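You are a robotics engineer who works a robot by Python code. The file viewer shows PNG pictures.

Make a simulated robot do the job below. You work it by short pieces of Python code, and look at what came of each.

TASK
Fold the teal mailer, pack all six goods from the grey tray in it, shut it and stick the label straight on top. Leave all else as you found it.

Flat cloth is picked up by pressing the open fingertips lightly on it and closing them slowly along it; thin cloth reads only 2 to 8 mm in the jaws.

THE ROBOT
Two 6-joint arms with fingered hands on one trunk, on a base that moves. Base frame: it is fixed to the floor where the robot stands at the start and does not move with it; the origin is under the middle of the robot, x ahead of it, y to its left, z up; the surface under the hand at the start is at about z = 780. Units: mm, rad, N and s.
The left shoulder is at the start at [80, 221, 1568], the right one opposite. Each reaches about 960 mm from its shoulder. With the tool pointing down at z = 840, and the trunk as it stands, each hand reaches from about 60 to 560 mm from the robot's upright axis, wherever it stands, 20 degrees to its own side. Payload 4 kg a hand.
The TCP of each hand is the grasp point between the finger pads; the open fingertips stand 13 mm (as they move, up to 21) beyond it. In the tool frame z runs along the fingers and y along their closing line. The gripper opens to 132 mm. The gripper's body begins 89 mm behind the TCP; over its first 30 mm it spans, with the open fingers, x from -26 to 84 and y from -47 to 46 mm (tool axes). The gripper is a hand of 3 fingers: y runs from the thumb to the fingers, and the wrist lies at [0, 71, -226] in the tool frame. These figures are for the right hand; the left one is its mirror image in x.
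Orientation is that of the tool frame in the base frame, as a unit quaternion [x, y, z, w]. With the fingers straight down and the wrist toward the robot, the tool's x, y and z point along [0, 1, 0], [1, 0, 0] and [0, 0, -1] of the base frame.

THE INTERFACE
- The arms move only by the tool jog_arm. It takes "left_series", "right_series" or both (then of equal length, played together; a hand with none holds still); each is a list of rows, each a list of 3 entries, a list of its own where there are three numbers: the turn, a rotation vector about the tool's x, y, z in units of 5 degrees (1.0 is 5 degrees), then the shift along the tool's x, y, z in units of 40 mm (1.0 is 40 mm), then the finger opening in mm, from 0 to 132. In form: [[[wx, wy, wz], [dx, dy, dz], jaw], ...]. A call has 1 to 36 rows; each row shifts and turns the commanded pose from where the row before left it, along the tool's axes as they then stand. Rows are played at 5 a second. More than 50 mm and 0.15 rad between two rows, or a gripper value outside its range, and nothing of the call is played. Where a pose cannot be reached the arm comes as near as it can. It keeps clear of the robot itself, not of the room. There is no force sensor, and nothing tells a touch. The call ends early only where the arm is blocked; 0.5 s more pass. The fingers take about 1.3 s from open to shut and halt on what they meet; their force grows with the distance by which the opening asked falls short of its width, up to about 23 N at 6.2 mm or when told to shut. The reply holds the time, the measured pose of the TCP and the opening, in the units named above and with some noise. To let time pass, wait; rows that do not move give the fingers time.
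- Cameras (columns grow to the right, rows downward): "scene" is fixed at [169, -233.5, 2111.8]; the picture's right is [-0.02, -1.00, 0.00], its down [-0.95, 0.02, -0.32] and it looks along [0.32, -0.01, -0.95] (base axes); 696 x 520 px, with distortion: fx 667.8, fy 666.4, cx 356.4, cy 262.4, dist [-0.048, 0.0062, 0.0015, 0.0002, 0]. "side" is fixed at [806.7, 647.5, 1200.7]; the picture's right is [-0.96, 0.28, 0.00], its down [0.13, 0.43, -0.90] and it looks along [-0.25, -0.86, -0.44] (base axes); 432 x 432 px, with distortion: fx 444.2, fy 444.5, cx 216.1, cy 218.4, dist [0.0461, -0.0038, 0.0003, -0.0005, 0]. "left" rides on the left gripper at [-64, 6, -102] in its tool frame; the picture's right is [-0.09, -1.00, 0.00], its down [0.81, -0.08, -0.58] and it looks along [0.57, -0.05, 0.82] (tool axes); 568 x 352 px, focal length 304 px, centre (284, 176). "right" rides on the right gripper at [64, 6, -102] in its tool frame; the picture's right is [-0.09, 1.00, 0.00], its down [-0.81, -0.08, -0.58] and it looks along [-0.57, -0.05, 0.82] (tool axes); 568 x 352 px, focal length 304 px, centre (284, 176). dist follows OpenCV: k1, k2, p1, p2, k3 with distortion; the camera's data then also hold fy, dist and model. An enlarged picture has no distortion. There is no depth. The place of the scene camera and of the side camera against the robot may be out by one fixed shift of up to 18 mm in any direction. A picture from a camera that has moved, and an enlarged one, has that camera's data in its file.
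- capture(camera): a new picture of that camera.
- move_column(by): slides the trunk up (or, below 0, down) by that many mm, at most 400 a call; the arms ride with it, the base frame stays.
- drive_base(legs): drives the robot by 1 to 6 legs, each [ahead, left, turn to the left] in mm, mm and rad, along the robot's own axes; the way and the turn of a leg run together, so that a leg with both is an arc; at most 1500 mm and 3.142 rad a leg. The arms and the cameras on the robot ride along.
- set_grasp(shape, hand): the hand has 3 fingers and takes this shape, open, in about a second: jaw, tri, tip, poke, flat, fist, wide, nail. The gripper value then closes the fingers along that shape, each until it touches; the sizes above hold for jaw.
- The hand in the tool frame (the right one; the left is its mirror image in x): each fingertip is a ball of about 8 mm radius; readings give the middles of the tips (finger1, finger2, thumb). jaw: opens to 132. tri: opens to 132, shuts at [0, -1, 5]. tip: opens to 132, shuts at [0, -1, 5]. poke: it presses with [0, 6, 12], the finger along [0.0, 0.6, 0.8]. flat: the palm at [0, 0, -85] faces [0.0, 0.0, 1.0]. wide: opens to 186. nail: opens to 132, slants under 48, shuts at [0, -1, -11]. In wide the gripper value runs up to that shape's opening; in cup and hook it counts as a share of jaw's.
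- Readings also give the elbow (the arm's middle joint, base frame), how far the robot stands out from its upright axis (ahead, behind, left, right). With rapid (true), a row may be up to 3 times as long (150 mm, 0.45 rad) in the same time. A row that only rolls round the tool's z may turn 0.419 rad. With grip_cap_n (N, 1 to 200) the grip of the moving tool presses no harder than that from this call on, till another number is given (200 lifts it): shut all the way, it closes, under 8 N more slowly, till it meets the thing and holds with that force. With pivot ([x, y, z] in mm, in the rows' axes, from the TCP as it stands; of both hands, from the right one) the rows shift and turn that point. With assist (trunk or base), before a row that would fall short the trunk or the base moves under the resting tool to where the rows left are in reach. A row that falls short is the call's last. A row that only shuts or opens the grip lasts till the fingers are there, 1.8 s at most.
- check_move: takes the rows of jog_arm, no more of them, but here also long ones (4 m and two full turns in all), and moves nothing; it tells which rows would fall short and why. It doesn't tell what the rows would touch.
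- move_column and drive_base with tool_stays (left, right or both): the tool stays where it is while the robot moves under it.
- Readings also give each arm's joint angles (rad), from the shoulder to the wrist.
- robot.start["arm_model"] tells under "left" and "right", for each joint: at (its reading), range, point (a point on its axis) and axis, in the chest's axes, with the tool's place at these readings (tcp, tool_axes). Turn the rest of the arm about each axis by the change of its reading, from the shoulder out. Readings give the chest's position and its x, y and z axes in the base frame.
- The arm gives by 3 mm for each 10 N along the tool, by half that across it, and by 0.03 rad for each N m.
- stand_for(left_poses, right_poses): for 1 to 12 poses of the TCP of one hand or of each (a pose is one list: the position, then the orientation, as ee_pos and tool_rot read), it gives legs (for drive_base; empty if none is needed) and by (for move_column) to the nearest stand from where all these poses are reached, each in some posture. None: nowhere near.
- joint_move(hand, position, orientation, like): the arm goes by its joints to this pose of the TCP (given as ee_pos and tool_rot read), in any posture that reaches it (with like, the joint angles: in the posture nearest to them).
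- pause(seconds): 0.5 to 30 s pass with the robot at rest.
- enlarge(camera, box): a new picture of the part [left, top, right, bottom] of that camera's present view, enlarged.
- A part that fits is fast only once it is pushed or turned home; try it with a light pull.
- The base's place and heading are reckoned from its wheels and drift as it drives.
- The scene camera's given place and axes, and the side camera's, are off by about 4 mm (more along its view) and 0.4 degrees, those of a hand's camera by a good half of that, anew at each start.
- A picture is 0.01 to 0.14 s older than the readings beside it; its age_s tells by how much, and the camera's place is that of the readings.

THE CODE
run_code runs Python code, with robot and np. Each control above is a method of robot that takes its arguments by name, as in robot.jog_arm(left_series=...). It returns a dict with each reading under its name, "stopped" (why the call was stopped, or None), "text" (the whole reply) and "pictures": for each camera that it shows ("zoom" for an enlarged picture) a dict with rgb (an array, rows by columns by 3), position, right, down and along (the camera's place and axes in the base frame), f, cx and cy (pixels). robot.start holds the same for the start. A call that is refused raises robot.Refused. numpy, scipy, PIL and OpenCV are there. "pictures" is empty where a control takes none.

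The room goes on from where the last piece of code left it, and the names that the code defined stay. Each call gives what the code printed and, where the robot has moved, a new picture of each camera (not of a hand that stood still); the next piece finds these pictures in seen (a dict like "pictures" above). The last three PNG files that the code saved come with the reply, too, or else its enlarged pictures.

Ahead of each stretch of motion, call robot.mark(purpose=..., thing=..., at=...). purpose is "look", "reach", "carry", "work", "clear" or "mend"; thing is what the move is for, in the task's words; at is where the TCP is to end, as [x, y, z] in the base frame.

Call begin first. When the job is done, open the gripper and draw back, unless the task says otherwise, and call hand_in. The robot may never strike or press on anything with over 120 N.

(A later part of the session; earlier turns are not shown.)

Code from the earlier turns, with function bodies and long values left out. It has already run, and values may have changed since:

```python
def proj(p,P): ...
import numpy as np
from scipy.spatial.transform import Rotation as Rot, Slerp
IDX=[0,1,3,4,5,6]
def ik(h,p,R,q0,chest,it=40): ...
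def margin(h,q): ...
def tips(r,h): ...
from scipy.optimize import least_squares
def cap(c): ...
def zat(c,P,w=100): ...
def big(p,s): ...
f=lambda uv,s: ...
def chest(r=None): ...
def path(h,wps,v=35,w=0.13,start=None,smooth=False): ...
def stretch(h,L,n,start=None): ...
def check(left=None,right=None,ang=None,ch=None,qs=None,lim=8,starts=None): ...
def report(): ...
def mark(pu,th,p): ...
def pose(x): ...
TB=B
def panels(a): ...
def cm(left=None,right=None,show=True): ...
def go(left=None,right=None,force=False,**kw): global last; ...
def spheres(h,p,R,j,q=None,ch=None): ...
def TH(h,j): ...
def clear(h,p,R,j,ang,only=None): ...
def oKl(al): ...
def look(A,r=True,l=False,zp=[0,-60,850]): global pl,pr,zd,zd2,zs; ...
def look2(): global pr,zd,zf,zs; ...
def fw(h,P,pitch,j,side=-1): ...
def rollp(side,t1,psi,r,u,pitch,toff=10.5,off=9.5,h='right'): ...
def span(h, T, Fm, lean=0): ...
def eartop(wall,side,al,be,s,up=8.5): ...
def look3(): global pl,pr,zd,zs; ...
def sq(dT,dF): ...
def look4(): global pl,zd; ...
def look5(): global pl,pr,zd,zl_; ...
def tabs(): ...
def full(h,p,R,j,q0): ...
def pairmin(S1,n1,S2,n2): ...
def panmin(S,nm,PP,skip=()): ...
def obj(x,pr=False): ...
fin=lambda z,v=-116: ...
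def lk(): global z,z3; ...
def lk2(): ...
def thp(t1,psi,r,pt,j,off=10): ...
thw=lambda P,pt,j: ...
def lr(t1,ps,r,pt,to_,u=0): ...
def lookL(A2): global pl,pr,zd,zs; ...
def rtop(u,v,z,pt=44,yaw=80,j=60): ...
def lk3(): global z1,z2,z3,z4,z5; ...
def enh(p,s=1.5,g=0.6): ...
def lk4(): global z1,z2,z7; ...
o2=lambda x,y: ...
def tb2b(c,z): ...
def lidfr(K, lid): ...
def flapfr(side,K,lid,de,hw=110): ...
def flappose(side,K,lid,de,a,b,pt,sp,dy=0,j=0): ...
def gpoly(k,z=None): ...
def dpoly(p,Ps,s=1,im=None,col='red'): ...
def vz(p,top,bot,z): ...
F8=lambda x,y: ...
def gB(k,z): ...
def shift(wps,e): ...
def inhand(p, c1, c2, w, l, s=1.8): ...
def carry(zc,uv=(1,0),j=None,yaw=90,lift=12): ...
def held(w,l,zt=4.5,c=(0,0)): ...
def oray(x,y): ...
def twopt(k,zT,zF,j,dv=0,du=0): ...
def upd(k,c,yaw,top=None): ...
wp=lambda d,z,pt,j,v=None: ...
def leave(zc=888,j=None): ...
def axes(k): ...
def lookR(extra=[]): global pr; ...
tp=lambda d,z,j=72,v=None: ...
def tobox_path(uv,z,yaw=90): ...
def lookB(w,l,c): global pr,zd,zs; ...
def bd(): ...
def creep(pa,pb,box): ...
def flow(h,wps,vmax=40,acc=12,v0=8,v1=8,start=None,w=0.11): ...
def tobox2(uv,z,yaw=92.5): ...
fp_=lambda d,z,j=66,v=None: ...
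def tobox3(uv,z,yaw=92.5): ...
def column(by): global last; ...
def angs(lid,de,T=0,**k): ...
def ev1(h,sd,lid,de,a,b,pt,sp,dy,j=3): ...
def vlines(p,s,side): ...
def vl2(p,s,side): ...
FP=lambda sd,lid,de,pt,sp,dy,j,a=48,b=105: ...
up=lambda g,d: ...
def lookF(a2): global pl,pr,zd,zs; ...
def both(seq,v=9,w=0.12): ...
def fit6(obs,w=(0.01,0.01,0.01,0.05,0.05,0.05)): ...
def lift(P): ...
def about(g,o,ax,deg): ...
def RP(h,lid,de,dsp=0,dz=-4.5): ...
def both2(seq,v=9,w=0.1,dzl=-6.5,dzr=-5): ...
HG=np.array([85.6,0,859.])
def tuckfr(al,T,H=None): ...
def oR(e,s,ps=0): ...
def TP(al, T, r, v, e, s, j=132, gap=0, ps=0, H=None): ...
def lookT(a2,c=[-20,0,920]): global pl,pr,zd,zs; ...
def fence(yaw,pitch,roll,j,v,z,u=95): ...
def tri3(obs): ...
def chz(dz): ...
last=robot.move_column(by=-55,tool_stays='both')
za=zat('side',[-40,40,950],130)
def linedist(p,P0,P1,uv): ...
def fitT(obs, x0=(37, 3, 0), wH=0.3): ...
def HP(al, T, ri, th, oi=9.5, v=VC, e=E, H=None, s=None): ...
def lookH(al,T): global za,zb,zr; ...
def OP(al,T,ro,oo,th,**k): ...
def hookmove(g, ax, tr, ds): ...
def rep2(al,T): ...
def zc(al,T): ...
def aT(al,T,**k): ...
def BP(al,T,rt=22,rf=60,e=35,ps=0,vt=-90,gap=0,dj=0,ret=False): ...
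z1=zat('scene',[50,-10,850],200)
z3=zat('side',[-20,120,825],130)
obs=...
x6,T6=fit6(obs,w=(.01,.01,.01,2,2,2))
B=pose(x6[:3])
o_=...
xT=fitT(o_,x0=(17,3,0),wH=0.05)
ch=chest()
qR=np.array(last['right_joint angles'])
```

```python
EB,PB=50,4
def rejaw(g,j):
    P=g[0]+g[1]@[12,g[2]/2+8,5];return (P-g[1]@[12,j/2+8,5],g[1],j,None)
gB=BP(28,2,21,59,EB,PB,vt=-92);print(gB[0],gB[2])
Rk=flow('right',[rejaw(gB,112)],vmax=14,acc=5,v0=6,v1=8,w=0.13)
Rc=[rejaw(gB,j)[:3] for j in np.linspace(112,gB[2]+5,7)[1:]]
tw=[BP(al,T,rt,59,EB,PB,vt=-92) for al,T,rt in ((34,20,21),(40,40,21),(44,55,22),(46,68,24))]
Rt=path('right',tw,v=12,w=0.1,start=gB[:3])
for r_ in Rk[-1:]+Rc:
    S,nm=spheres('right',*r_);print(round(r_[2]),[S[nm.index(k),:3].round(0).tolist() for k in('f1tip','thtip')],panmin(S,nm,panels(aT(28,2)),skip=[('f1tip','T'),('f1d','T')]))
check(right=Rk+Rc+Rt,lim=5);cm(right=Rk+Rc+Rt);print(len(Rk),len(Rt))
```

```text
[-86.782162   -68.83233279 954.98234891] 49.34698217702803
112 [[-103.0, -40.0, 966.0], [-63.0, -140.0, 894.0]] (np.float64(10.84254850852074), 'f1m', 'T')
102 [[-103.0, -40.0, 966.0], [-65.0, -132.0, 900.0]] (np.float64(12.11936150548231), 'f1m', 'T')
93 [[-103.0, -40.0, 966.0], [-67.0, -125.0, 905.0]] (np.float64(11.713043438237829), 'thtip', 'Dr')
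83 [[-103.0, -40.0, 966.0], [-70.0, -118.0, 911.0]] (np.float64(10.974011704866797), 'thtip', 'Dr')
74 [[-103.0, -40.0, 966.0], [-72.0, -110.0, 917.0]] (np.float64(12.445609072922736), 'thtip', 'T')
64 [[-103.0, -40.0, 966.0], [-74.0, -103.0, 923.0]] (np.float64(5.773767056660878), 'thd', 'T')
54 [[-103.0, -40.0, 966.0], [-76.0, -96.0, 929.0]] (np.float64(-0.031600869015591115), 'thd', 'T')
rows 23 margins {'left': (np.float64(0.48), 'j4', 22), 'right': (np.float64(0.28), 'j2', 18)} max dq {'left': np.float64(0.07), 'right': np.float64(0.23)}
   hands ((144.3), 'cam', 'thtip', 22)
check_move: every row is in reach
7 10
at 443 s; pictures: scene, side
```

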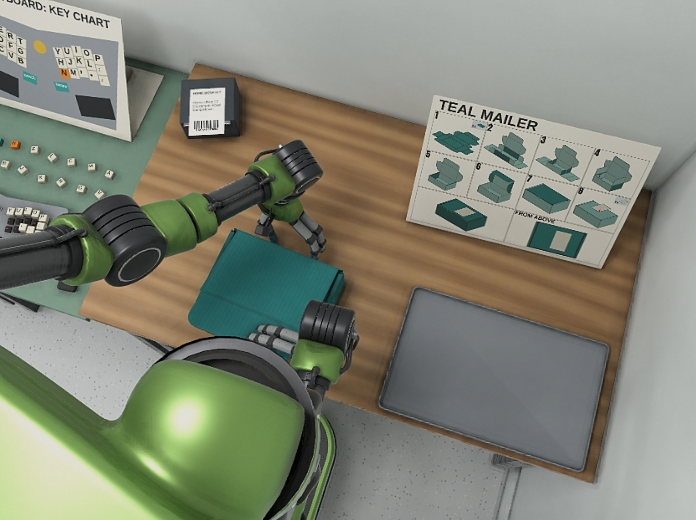

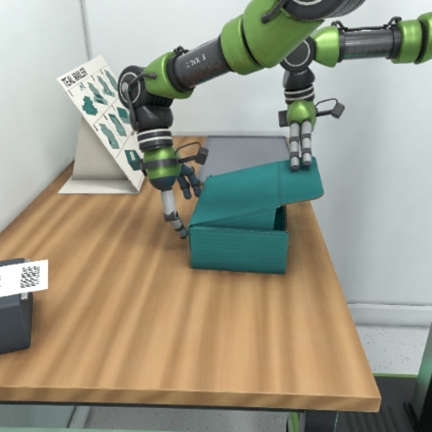

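```python
Rk=flow('right',[rejaw(gB,104)],vmax=14,acc=5,v0=6,v1=6,w=0.13)
gF,T_=fence(-88.5,20,-15,90,-50,845,95)
Lh=stretch('left',path('left',[gF],v=8),len(Rk))
mark('reach','tuck flap of the lid, between thumb and finger',gB[0])
go(left=Lh,right=Rk);print(last['right_fingertips'])
lookH(28,2)
```

```text
left p [1.013e+02 5.000e-01 8.307e+02] err [-0.5 -1.2  1.8] rot err [ 0.2  0.5 -0.1] w 91.2 tips [[94.9, -51.1, 846.1], [117.3, -50.2, 838.7], [93.3, 51.2, 809.4]]
right p [-79.2 -93.1 938.9] err [ 1.3 -3.4  0.4] rot err [ 0.2 -0.3  0.1] w 104.1 tips [[-101.2, -43.9, 965.1], [-79.7, -46.2, 975.0], [-64.8, -131.9, 901.8]]
t 444.9 stopped None chest z 1513.9
[[11.8, 58.4, 6.0], [-11.9, 57.7, 5.9], [0.4, -55.3, 5.2]]
r,o 58.0 8.8
r,o 43.1 27.1
at 445 s; pictures: scene, right, left, side, a.png, b.png
```

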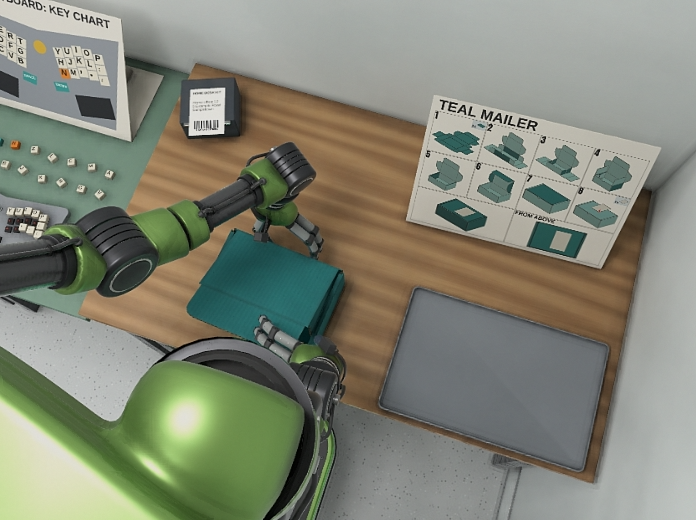

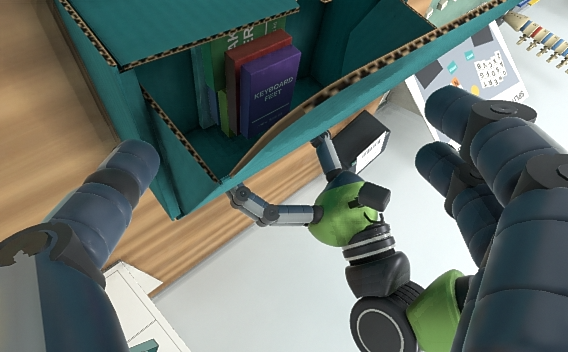

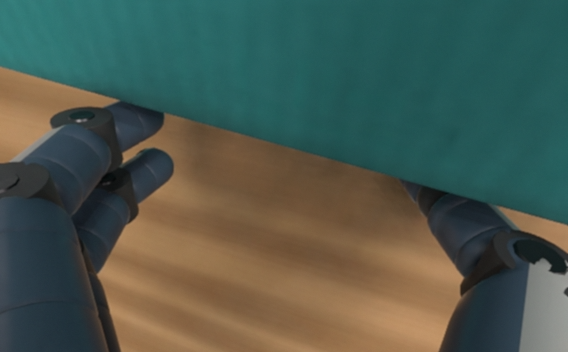

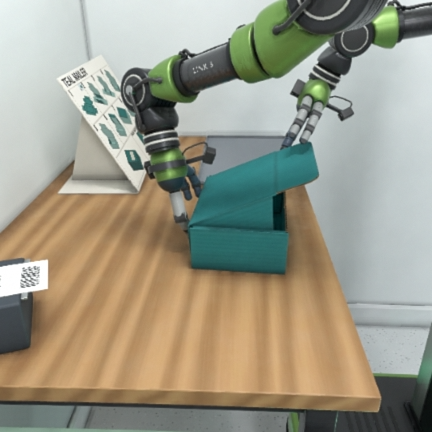

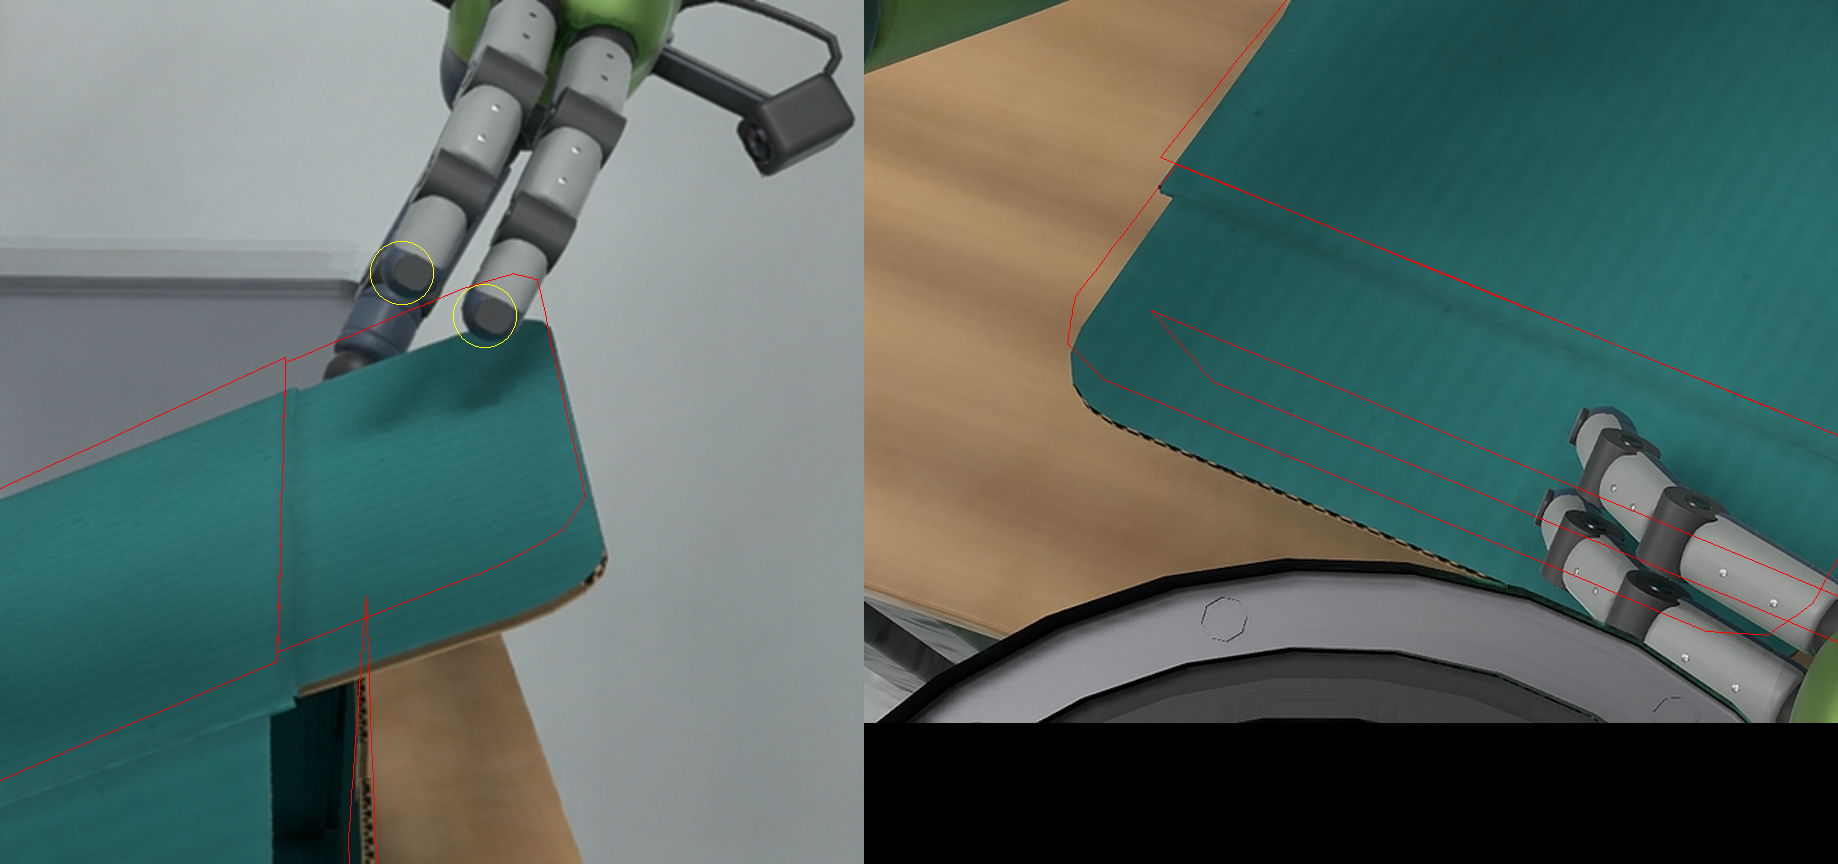

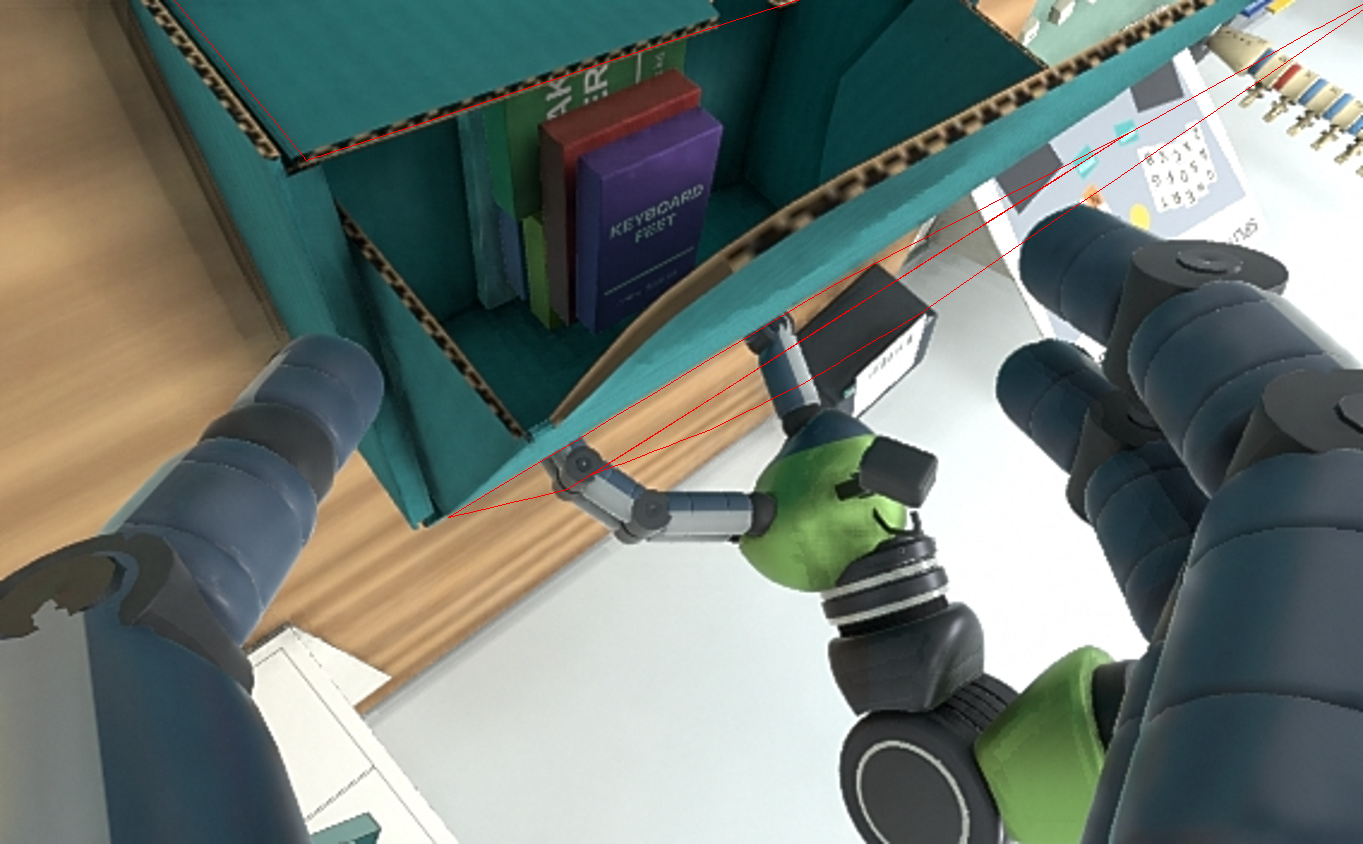

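```python
OFF=np.array([-1.3,2.5,0])
gB=BP(25.2,1.5,21,59,EB,PB,vt=-92)
Rc=path('right',[rejaw(gB,94)],v=7)+[rejaw(gB,j)[:3] for j in np.linspace(94,gB[2]+5,5)[1:]];Rc+=[Rc[-1]]
mark('reach','tuck flap of the lid, between thumb and finger',gB[0])
go(right=Rc,grip_cap_n=200);print(last['right_fingertips'])
lookH(25.2,1.5);rep2(25.2,1.5)
```

```text
left p [1.010e+02 3.000e-01 8.308e+02] err [-0.8 -1.4  1.9] rot err [ 0.2  0.5 -0.1] w 91.2 tips [[94.6, -51.3, 846.2], [117.0, -50.5, 838.8], [92.9, 50.9, 809.5]]
right p [-90.5 -69.6 944.3] err [-0.2 -1.3 -1.1] rot err [0.5 0.  0. ] w 51.3 tips [[-107.9, -39.4, 955.8], [-86.8, -41.6, 966.8], [-80.8, -91.9, 921.2]]
t 446.9 stopped None chest z 1513.9
[[12.2, 34.2, 5.1], [-11.6, 33.8, 4.9], [0.6, -33.3, 4.4]]
r,o 59.7 7.5
r,o 44.8 25.9
59.7 7.5 -39.4
44.8 25.9 -41.6
21.0 -13.4 -91.9
at 447 s; pictures: scene, right, side, a.png, b.png
```

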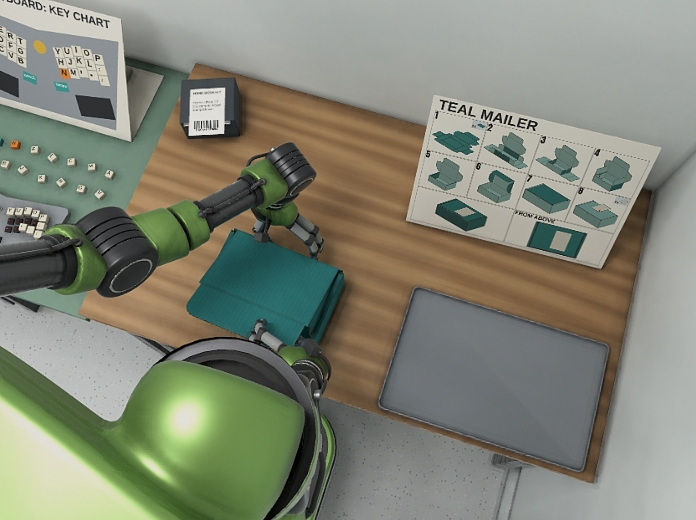

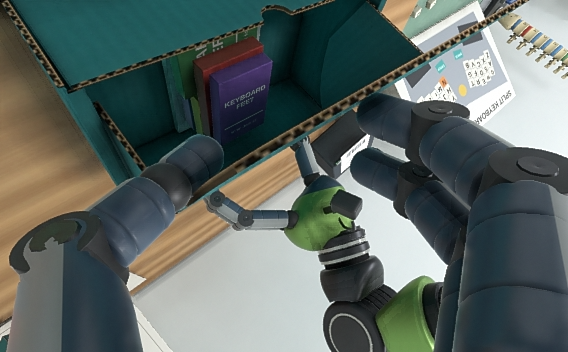

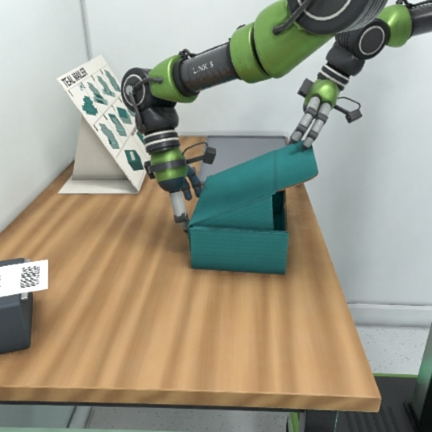

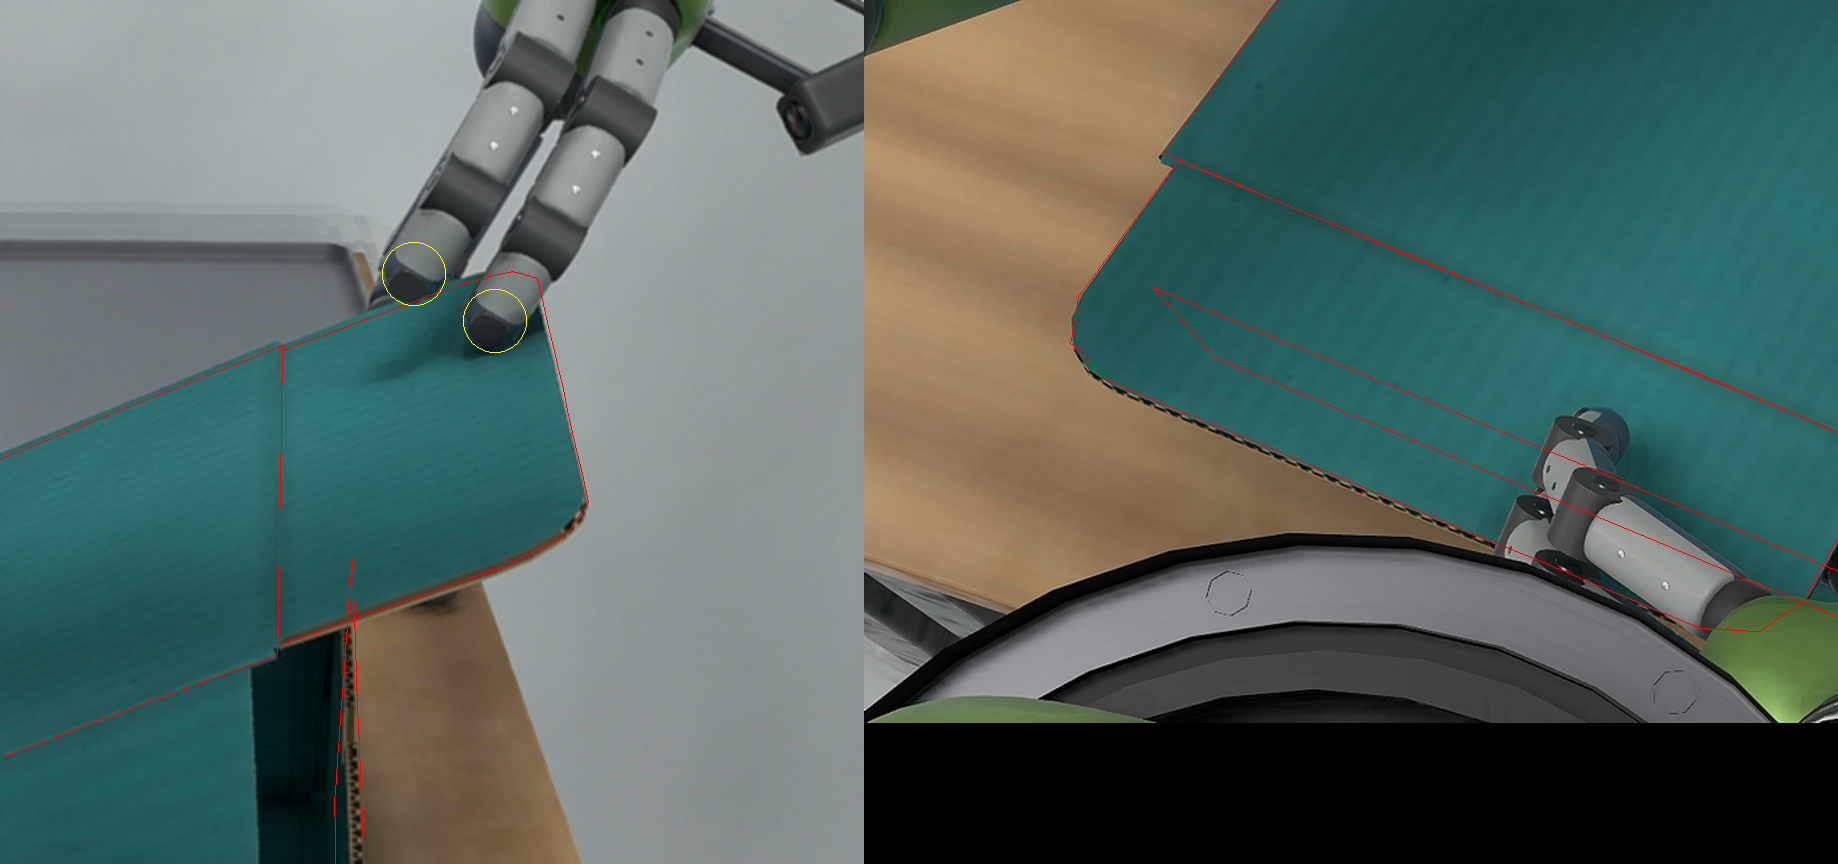

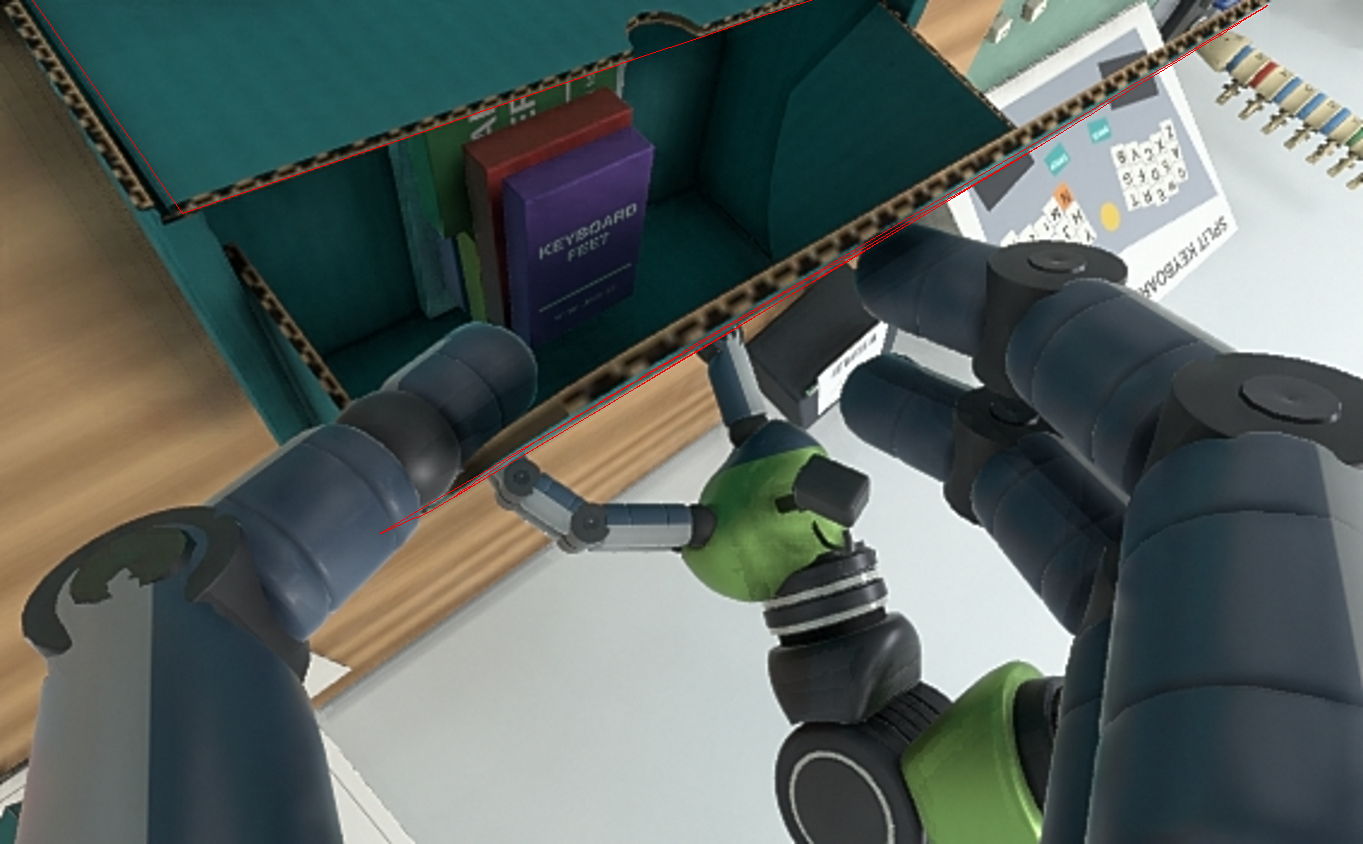

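```python
tw=[BP(al,T,rt,59,EB,PB,vt=-92) for al,T,rt in ((27,10,21),(33,28,21),(39,46,21))]
Rt=path('right',tw,v=8,w=0.08);print(len(Rt))
mark('work','tuck flap of the lid',Rt[-1][0])
go(right=Rt);print(last['right_fingertips'])
lookH(39,46);rep2(39,46)
```

```text
8
left p [102.3   1.  830.6] err [ 0.5 -0.7  1.7] rot err [0.2 0.5 0.3] w 91.1 tips [[96.2, -50.6, 846.1], [118.6, -49.6, 838.7], [93.9, 51.6, 809.3]]
right p [-78.5 -68.  959.3] err [-0.9 -1.7  1. ] rot err [1.4 0.4 0.4] w 47.6 tips [[-99.3, -38.5, 960.4], [-85.6, -42.5, 979.9], [-59.2, -89.5, 944.7]]
t 449.1 stopped None chest z 1514.3
[[12.6, 33.5, 5.0], [-11.5, 31.2, 4.8], [0.3, -32.1, 4.0]]
r,o 62.0 11.5
r,o 45.9 29.2
62.0 11.5 -38.5
45.9 29.2 -42.5
24.0 -9.0 -89.5
at 449 s; pictures: scene, right, side, a.png, b.png
```

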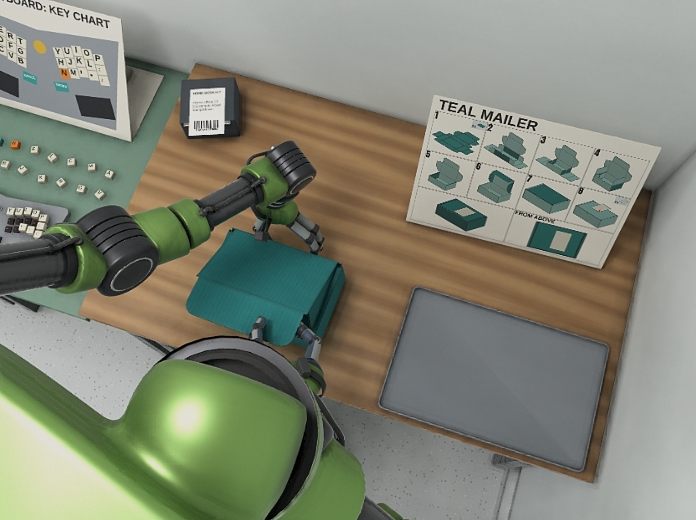

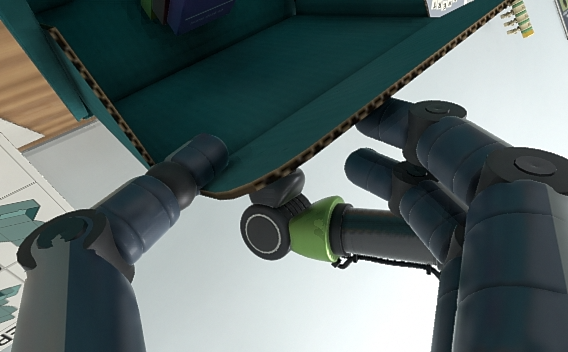

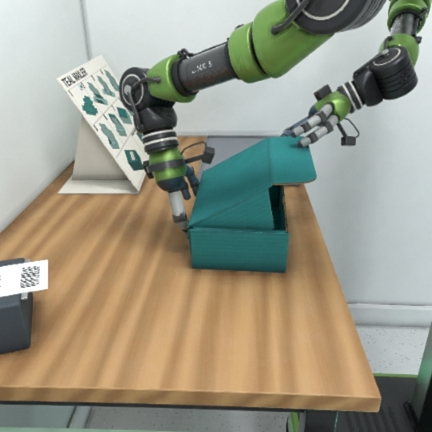

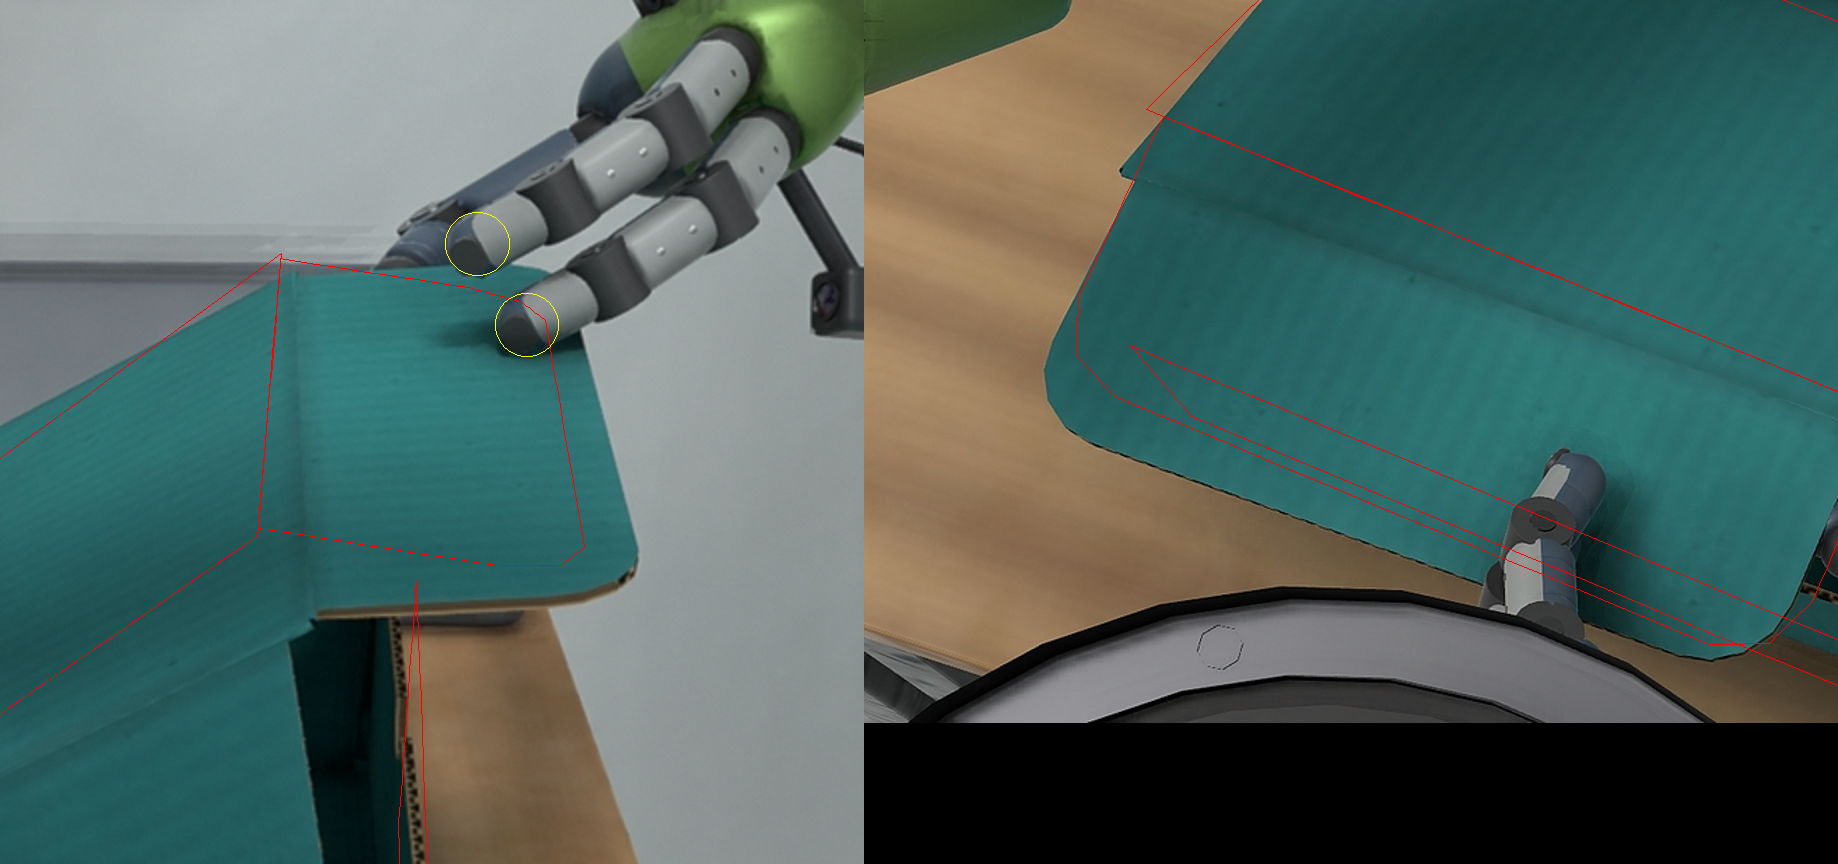

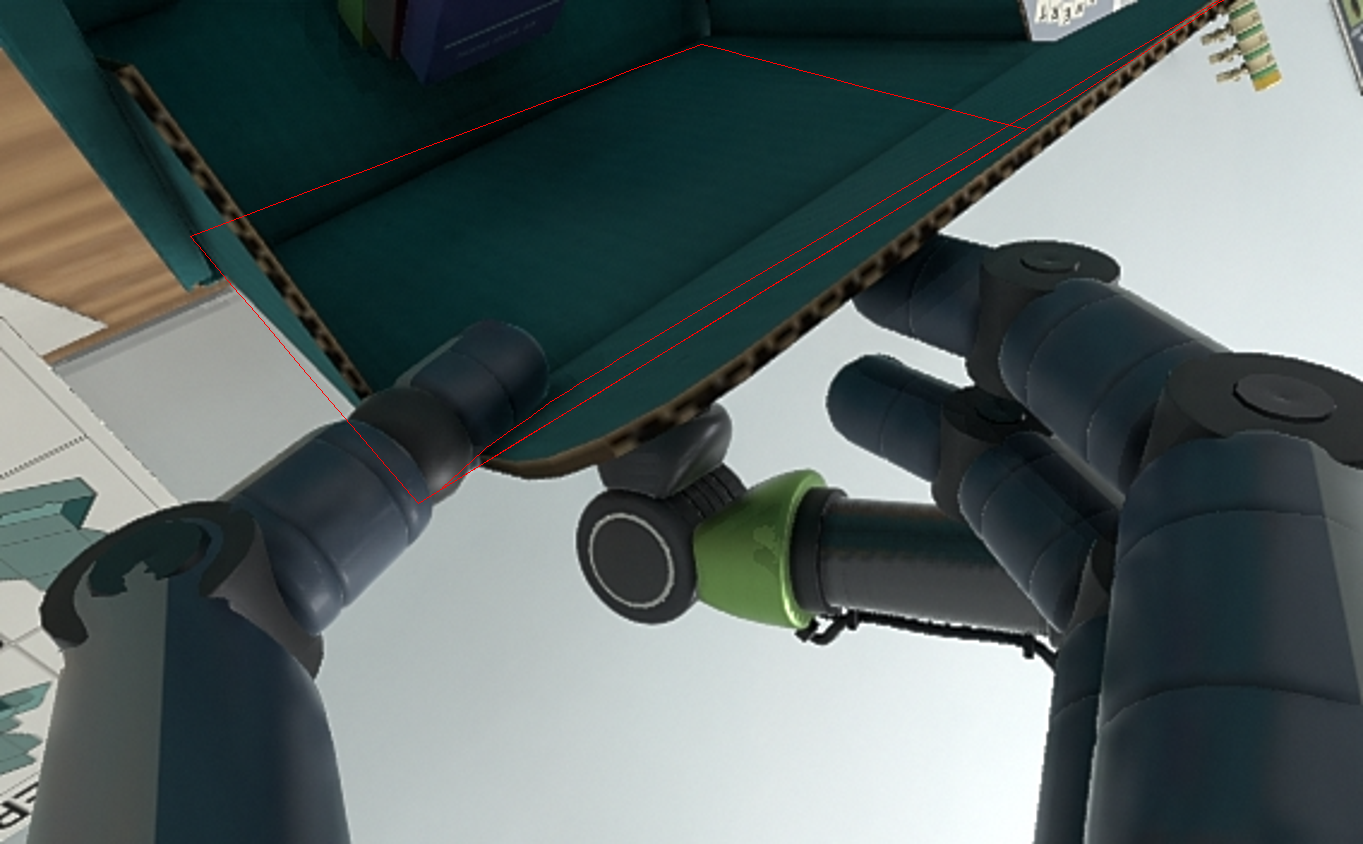

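```python
z1=zat('scene',[50,-10,850],200);z3=zat('side',[-20,60,860],170)
big(z1,1.8).save('a.png');big(z3,2.2).save('c.png');enh(cap('left'),1.8,0.7).save('b.png')
```

```text
at 449 s; pictures: a.png, c.png, b.png
```

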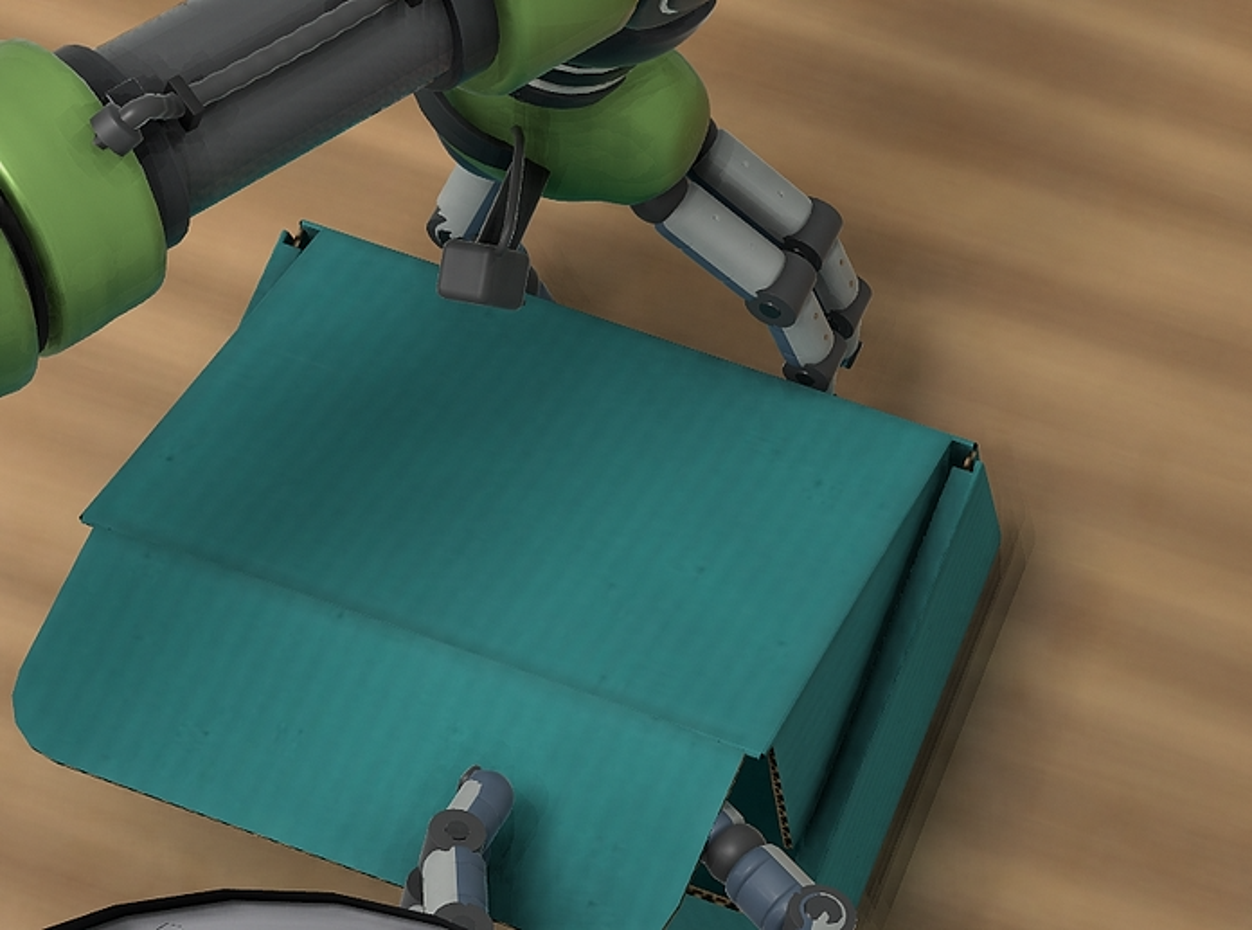

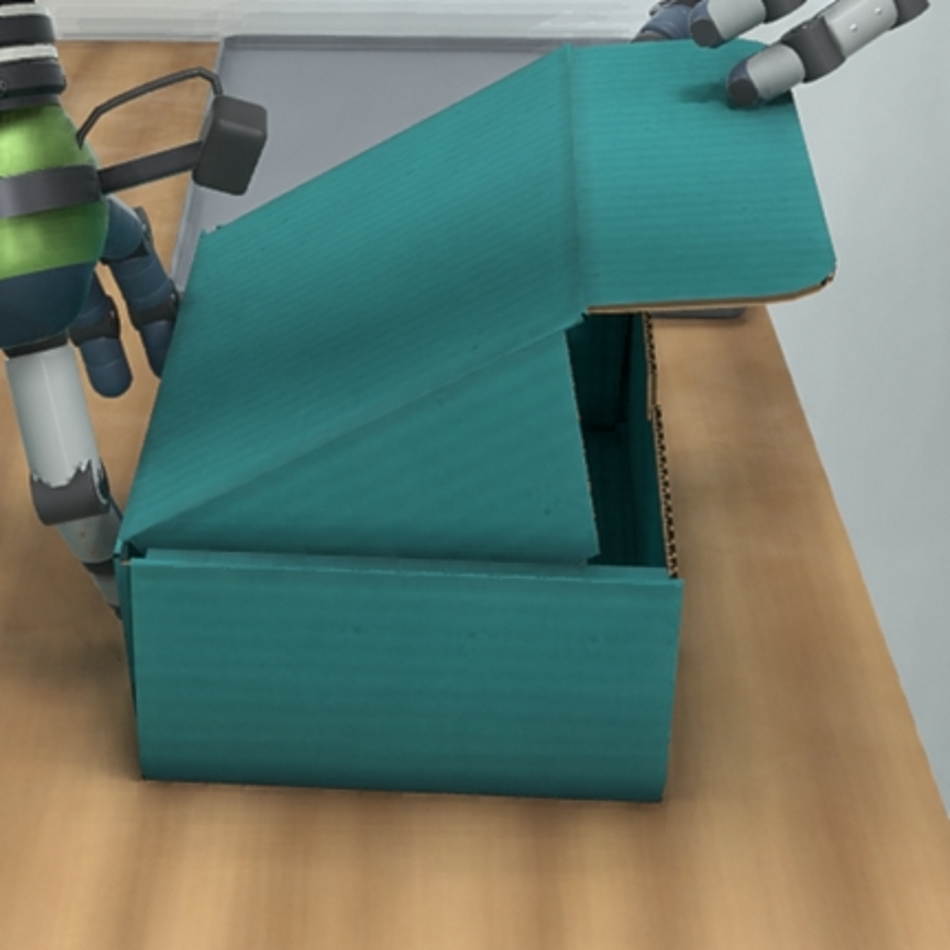

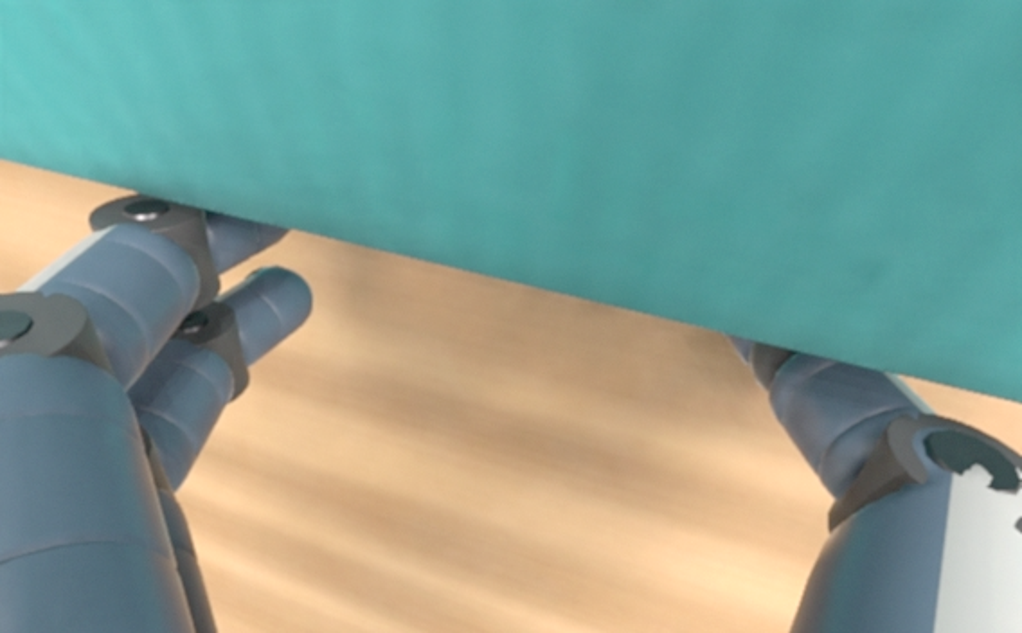

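```python
def fitS(obsB,obsT,x0=(33,33,0),wr=0.02):
    def Tf(x,P): return Rot.from_euler('zyx',[x[2],x[4],x[5]],degrees=True).apply(np.asarray(P,float)-[0,0,780])+[x[0],x[1],780+x[3]]
    def r(x):
        out=[]
        for p,uv,P in obsB: out+=list((proj(p,B(Tf(x,P)))-uv)*((B(P)-p['position'])@p['along'])/p['f'])
        C,td,o=tuckfr(x[6],x[7],HG+[x[8],0,0])
        for ob in obsT:
            p,uv,rr,oo=ob[:4];P=C+rr*td+oo*o
            if len(ob)==5: out+=list((proj(p,B(Tf(x,P+[0,ob[4],0])))-uv)*((B(P)-p['position'])@p['along'])/p['f'])
            else: out.append(linedist(p,Tf(x,P+[0,-80,0]),Tf(x,P+[0,80,0]),uv))
        return np.r_[out,x[:3]*0.01,x[3:6]*wr,0.1*x[8]]
    s=least_squares(r,np.r_[np.zeros(6),x0]);print('du dv yaw dz pitch roll',s.x[:6].round(1),'al T dH',s.x[6:].round(1),'res',s.fun[:-7].round(1))
    x=s.x;C,td,o=tuckfr(x[6],x[7],HG+[x[8],0,0]);Q=Rot.from_euler('zyx',[x[2],x[4],x[5]],degrees=True)
    for t_ in B.inv(tips(last,'right')):
        t_=Q.inv().apply(t_-[x[0],x[1],780+x[3]])+[0,0,780];print(' r,o,v',((t_-C)@td).round(1),((t_-C)@o).round(1),t_[1].round(1))
    print(' corners z',[Tf(x,[a,b,780])[2].round(1) for a in(-80,80) for b in(120,-120)],'tip',(C+71*td).round(1))
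    return x
obs=[(z1,f((283,230),1.8),[80,120.5,861.5]),(z1,f((982,462),1.8),[80,-120.5,861.5]),(z1,f((1000,542),1.8),[80,-120.5,781]),
(z3,f((131,565),2.2),[80,120.5,861.5]),(z3,f((682,584),2.2),[-80,120.5,861.5]),(z3,f((662,801),2.2),[-80,120.5,781]),(z3,f((141,778),2.2),[80,120.5,781])]
o_=[(za,f((315,622),2),0,0,110),(za,f((292,268),2),0,1,-110),(za,f((592,370),2),71,0),(za,f((638,555),2),71,0,85),
(z1,f((81,518),1.8),0,0,110),(z1,f((763,756),1.8),0,0,-110),(z1,f((200,812),1.8),71,0),(z1,f((400,882),1.8),71,0)]
xS=fitS(obs,o_)
```

```text
du dv yaw dz pitch roll [ 4.  -3.   2.3  5.9 -0.1 -3.5] al T dH [31.7 26.6 -2.7] res [ 2.   0.5 -1.1 -0.8 -0.4 -0.3  0.6 -1.5 -0.2 -0.9 -0.1  1.1  0.4  1.
  0.6 -0.1  1.6  0.4 -0.3  0.5  0.3  0.2 -0.3  0.  -0.7 -1.  -0.5]
 r,o,v 56.6 6.8 -42.0
 r,o,v 44.7 27.1 -47.7
 r,o,v 17.0 -8.6 -93.5
 corners z [np.float64(778.5), np.float64(793.2), np.float64(778.5), np.float64(793.2)] tip [-119.7    0.   946.8]
at 449 s; pictures: none, as the robot has not moved
```

```python
B=pose([4,-3,2.3]);H0=HG+[-2.5,0,0]
ch=chest();qR=np.array(last['right_joint angles']);print(qR.round(2))
for e,ps in ((40,8),(35,8),(35,0),(30,-10),(30,-20)):
  q=qR.copy();print('e',e,'ps',ps)
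  for al,T,rt in ((36,38,18),(40,48,19),(44,58,21),(47,68,23),(48,76,26)):
    g,s=BP(al,T,rt,59,e,ps,vt=-90,ret=True);q,er=ik('right',B(g[0]),B.R@g[1],q,ch);m=margin('right',q)
    S,nm=spheres('right',*g[:3],q,ch);PP=panels(aT(al,T))
    pm=panmin(S,nm,PP,skip=[(k,'T') for k in('f1tip','thtip','thd','f1d')]);pt=panmin(S,nm,{'T':PP['T']},skip=[(k,'T') for k in('f1tip','thtip')])
    print('  ',al,T,'s%.0f'%s,'j%.0f'%g[2],'wrist',(g[0]+g[1]@[0,71,-226]).round(0),q[IDX].round(2),'X' if er>2e-3 else '','m%.2f'%m.min(),'c%.0f %s/%s'%pm,'c%.0f %s/%s'%pt,'fv',S[nm.index('f1tip'),1].round(0))
```

```text
[-1.2  -0.87  0.    2.01 -1.14 -1.11  0.33]
e 40 ps 8
   36 38 s58 j43 wrist [-261. -198. 1044.] [ 0.51 -0.84  1.93 -1.81  0.58  0.15]  m0.32 c13 thtip/lid c-1 thd/T fv -47.0
   40 48 s64 j41 wrist [-263. -198. 1032.] [ 0.54 -0.82  1.89 -1.62  0.61 -0.05]  m0.33 c14 thtip/lid c-1 thd/T fv -48.0
   44 58 s68 j39 wrist [-261. -199. 1022.] [ 0.54 -0.8   1.85 -1.47  0.63 -0.19]  m0.35 c11 thd/Dr c-1 thd/T fv -49.0
   47 68 s73 j37 wrist [-260. -199. 1006.] [ 0.54 -0.77  1.79 -1.3   0.67 -0.37]  m0.38 c8 thd/Dr c-2 thd/T fv -51.0
   48 76 s76 j33 wrist [-259. -201.  990.] [ 0.56 -0.74  1.72 -1.2   0.74 -0.48]  m0.41 c6 thd/Dr c-2 thd/T fv -53.0
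e 35 ps 8
   36 38 s57 j38 wrist [-250. -218. 1039.] [ 0.76 -0.78  1.91 -1.89  0.89  0.11]  m0.37 c13 thtip/lid c-0 thd/T fv -54.0
   40 48 s62 j37 wrist [-251. -218. 1028.] [ 0.77 -0.77  1.86 -1.76  0.9  -0.02]  m0.38 c11 thd/Dr c-1 thd/T fv -54.0
   44 58 s67 j35 wrist [-249. -219. 1019.] [ 0.76 -0.75  1.83 -1.66  0.9  -0.11]  m0.40 c9 thd/Dr c-1 thd/T fv -55.0
   47 68 s72 j33 wrist [-248. -219. 1004.] [ 0.75 -0.72  1.77 -1.52  0.92 -0.24]  m0.43 c6 thd/Dr c-1 thd/T fv -57.0
   48 76 s75 j29 wrist [-248. -220.  988.] [ 0.76 -0.7   1.71 -1.43  0.96 -0.34]  m0.46 c4 thd/Dr c-1 thd/T fv -59.0
e 35 ps 0
   36 38 s51 j37 wrist [-227. -219. 1073.] [ 0.57 -0.78  2.01  0.98 -0.8  -2.77]  m0.23 c12 thd/lid c-2 thd/T fv -56.0
   40 48 s56 j36 wrist [-231. -220. 1064.] [ 0.6  -0.77  1.98  1.12 -0.79 -2.93]  m0.07 c11 thd/Dr c-2 thd/T fv -56.0
   44 58 s61 j34 wrist [-232. -220. 1056.] [ 0.61 -0.77  1.96  1.24 -0.78 -3.  ] X m0.00 c9 thd/Dr c-2 thd/T fv -58.0
   47 68 s66 j31 wrist [-233. -221. 1042.] [ 0.65 -0.75  1.9   1.38 -0.81 -3.  ] X m0.00 c6 thd/Dr c-2 thd/T fv -59.0
   48 76 s69 j28 wrist [-236. -222. 1027.] [ 0.71 -0.72  1.85  1.48 -0.87 -3.  ] X m0.00 c4 thd/Dr c-2 thd/T fv -61.0
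e 30 ps -10
   36 38 s46 j33 wrist [-185. -236. 1097.] [ 0.51 -0.69  2.06  0.76 -1.   -2.66]  m0.35 c8 thd/lid c-2 thd/T fv -64.0
   40 48 s51 j31 wrist [-191. -237. 1092.] [ 0.54 -0.7   2.05  0.86 -0.96 -2.77]  m0.23 c7 thd/Dr c-3 thd/T fv -65.0
   44 58 s55 j29 wrist [-194. -237. 1087.] [ 0.55 -0.7   2.04  0.95 -0.93 -2.87]  m0.13 c6 thd/Dr c-3 thd/T fv -66.0
   47 68 s60 j27 wrist [-198. -238. 1076.] [ 0.58 -0.7   2.    1.07 -0.9  -3.  ] X m0.00 c4 thd/Dr c-3 thd/T fv -67.0
   48 76 s64 j24 wrist [-203. -238. 1064.] [ 0.61 -0.69  1.96  1.17 -0.9  -3.  ] X m0.00 c2 thd/Dr c-3 thd/T fv -69.0
e 30 ps -20
   36 38 s41 j31 wrist [-151. -230. 1123.] [ 0.37 -0.63  2.12  0.56 -1.09 -2.53]  m0.45 c3 thd/lid c-5 thd/T fv -68.0
   40 48 s46 j30 wrist [-160. -230. 1121.] [ 0.39 -0.65  2.12  0.63 -1.02 -2.62]  m0.39 c4 thd/lid c-5 thd/T fv -69.0
   44 58 s50 j28 wrist [-165. -231. 1118.] [ 0.41 -0.66  2.11  0.7  -0.97 -2.69]  m0.31 c4 thd/Dr c-5 thd/T fv -70.0
   47 68 s55 j26 wrist [-172. -231. 1109.] [ 0.43 -0.67  2.09  0.8  -0.9  -2.82]  m0.19 c3 thd/Dr c-5 thd/T fv -71.0
   48 76 s59 j22 wrist [-179. -232. 1098.] [ 0.46 -0.68  2.06  0.89 -0.86 -2.94]  m0.07 c1 thd/Dr c-4 thd/T fv -72.0
at 449 s; pictures: none, as the robot has not moved
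```

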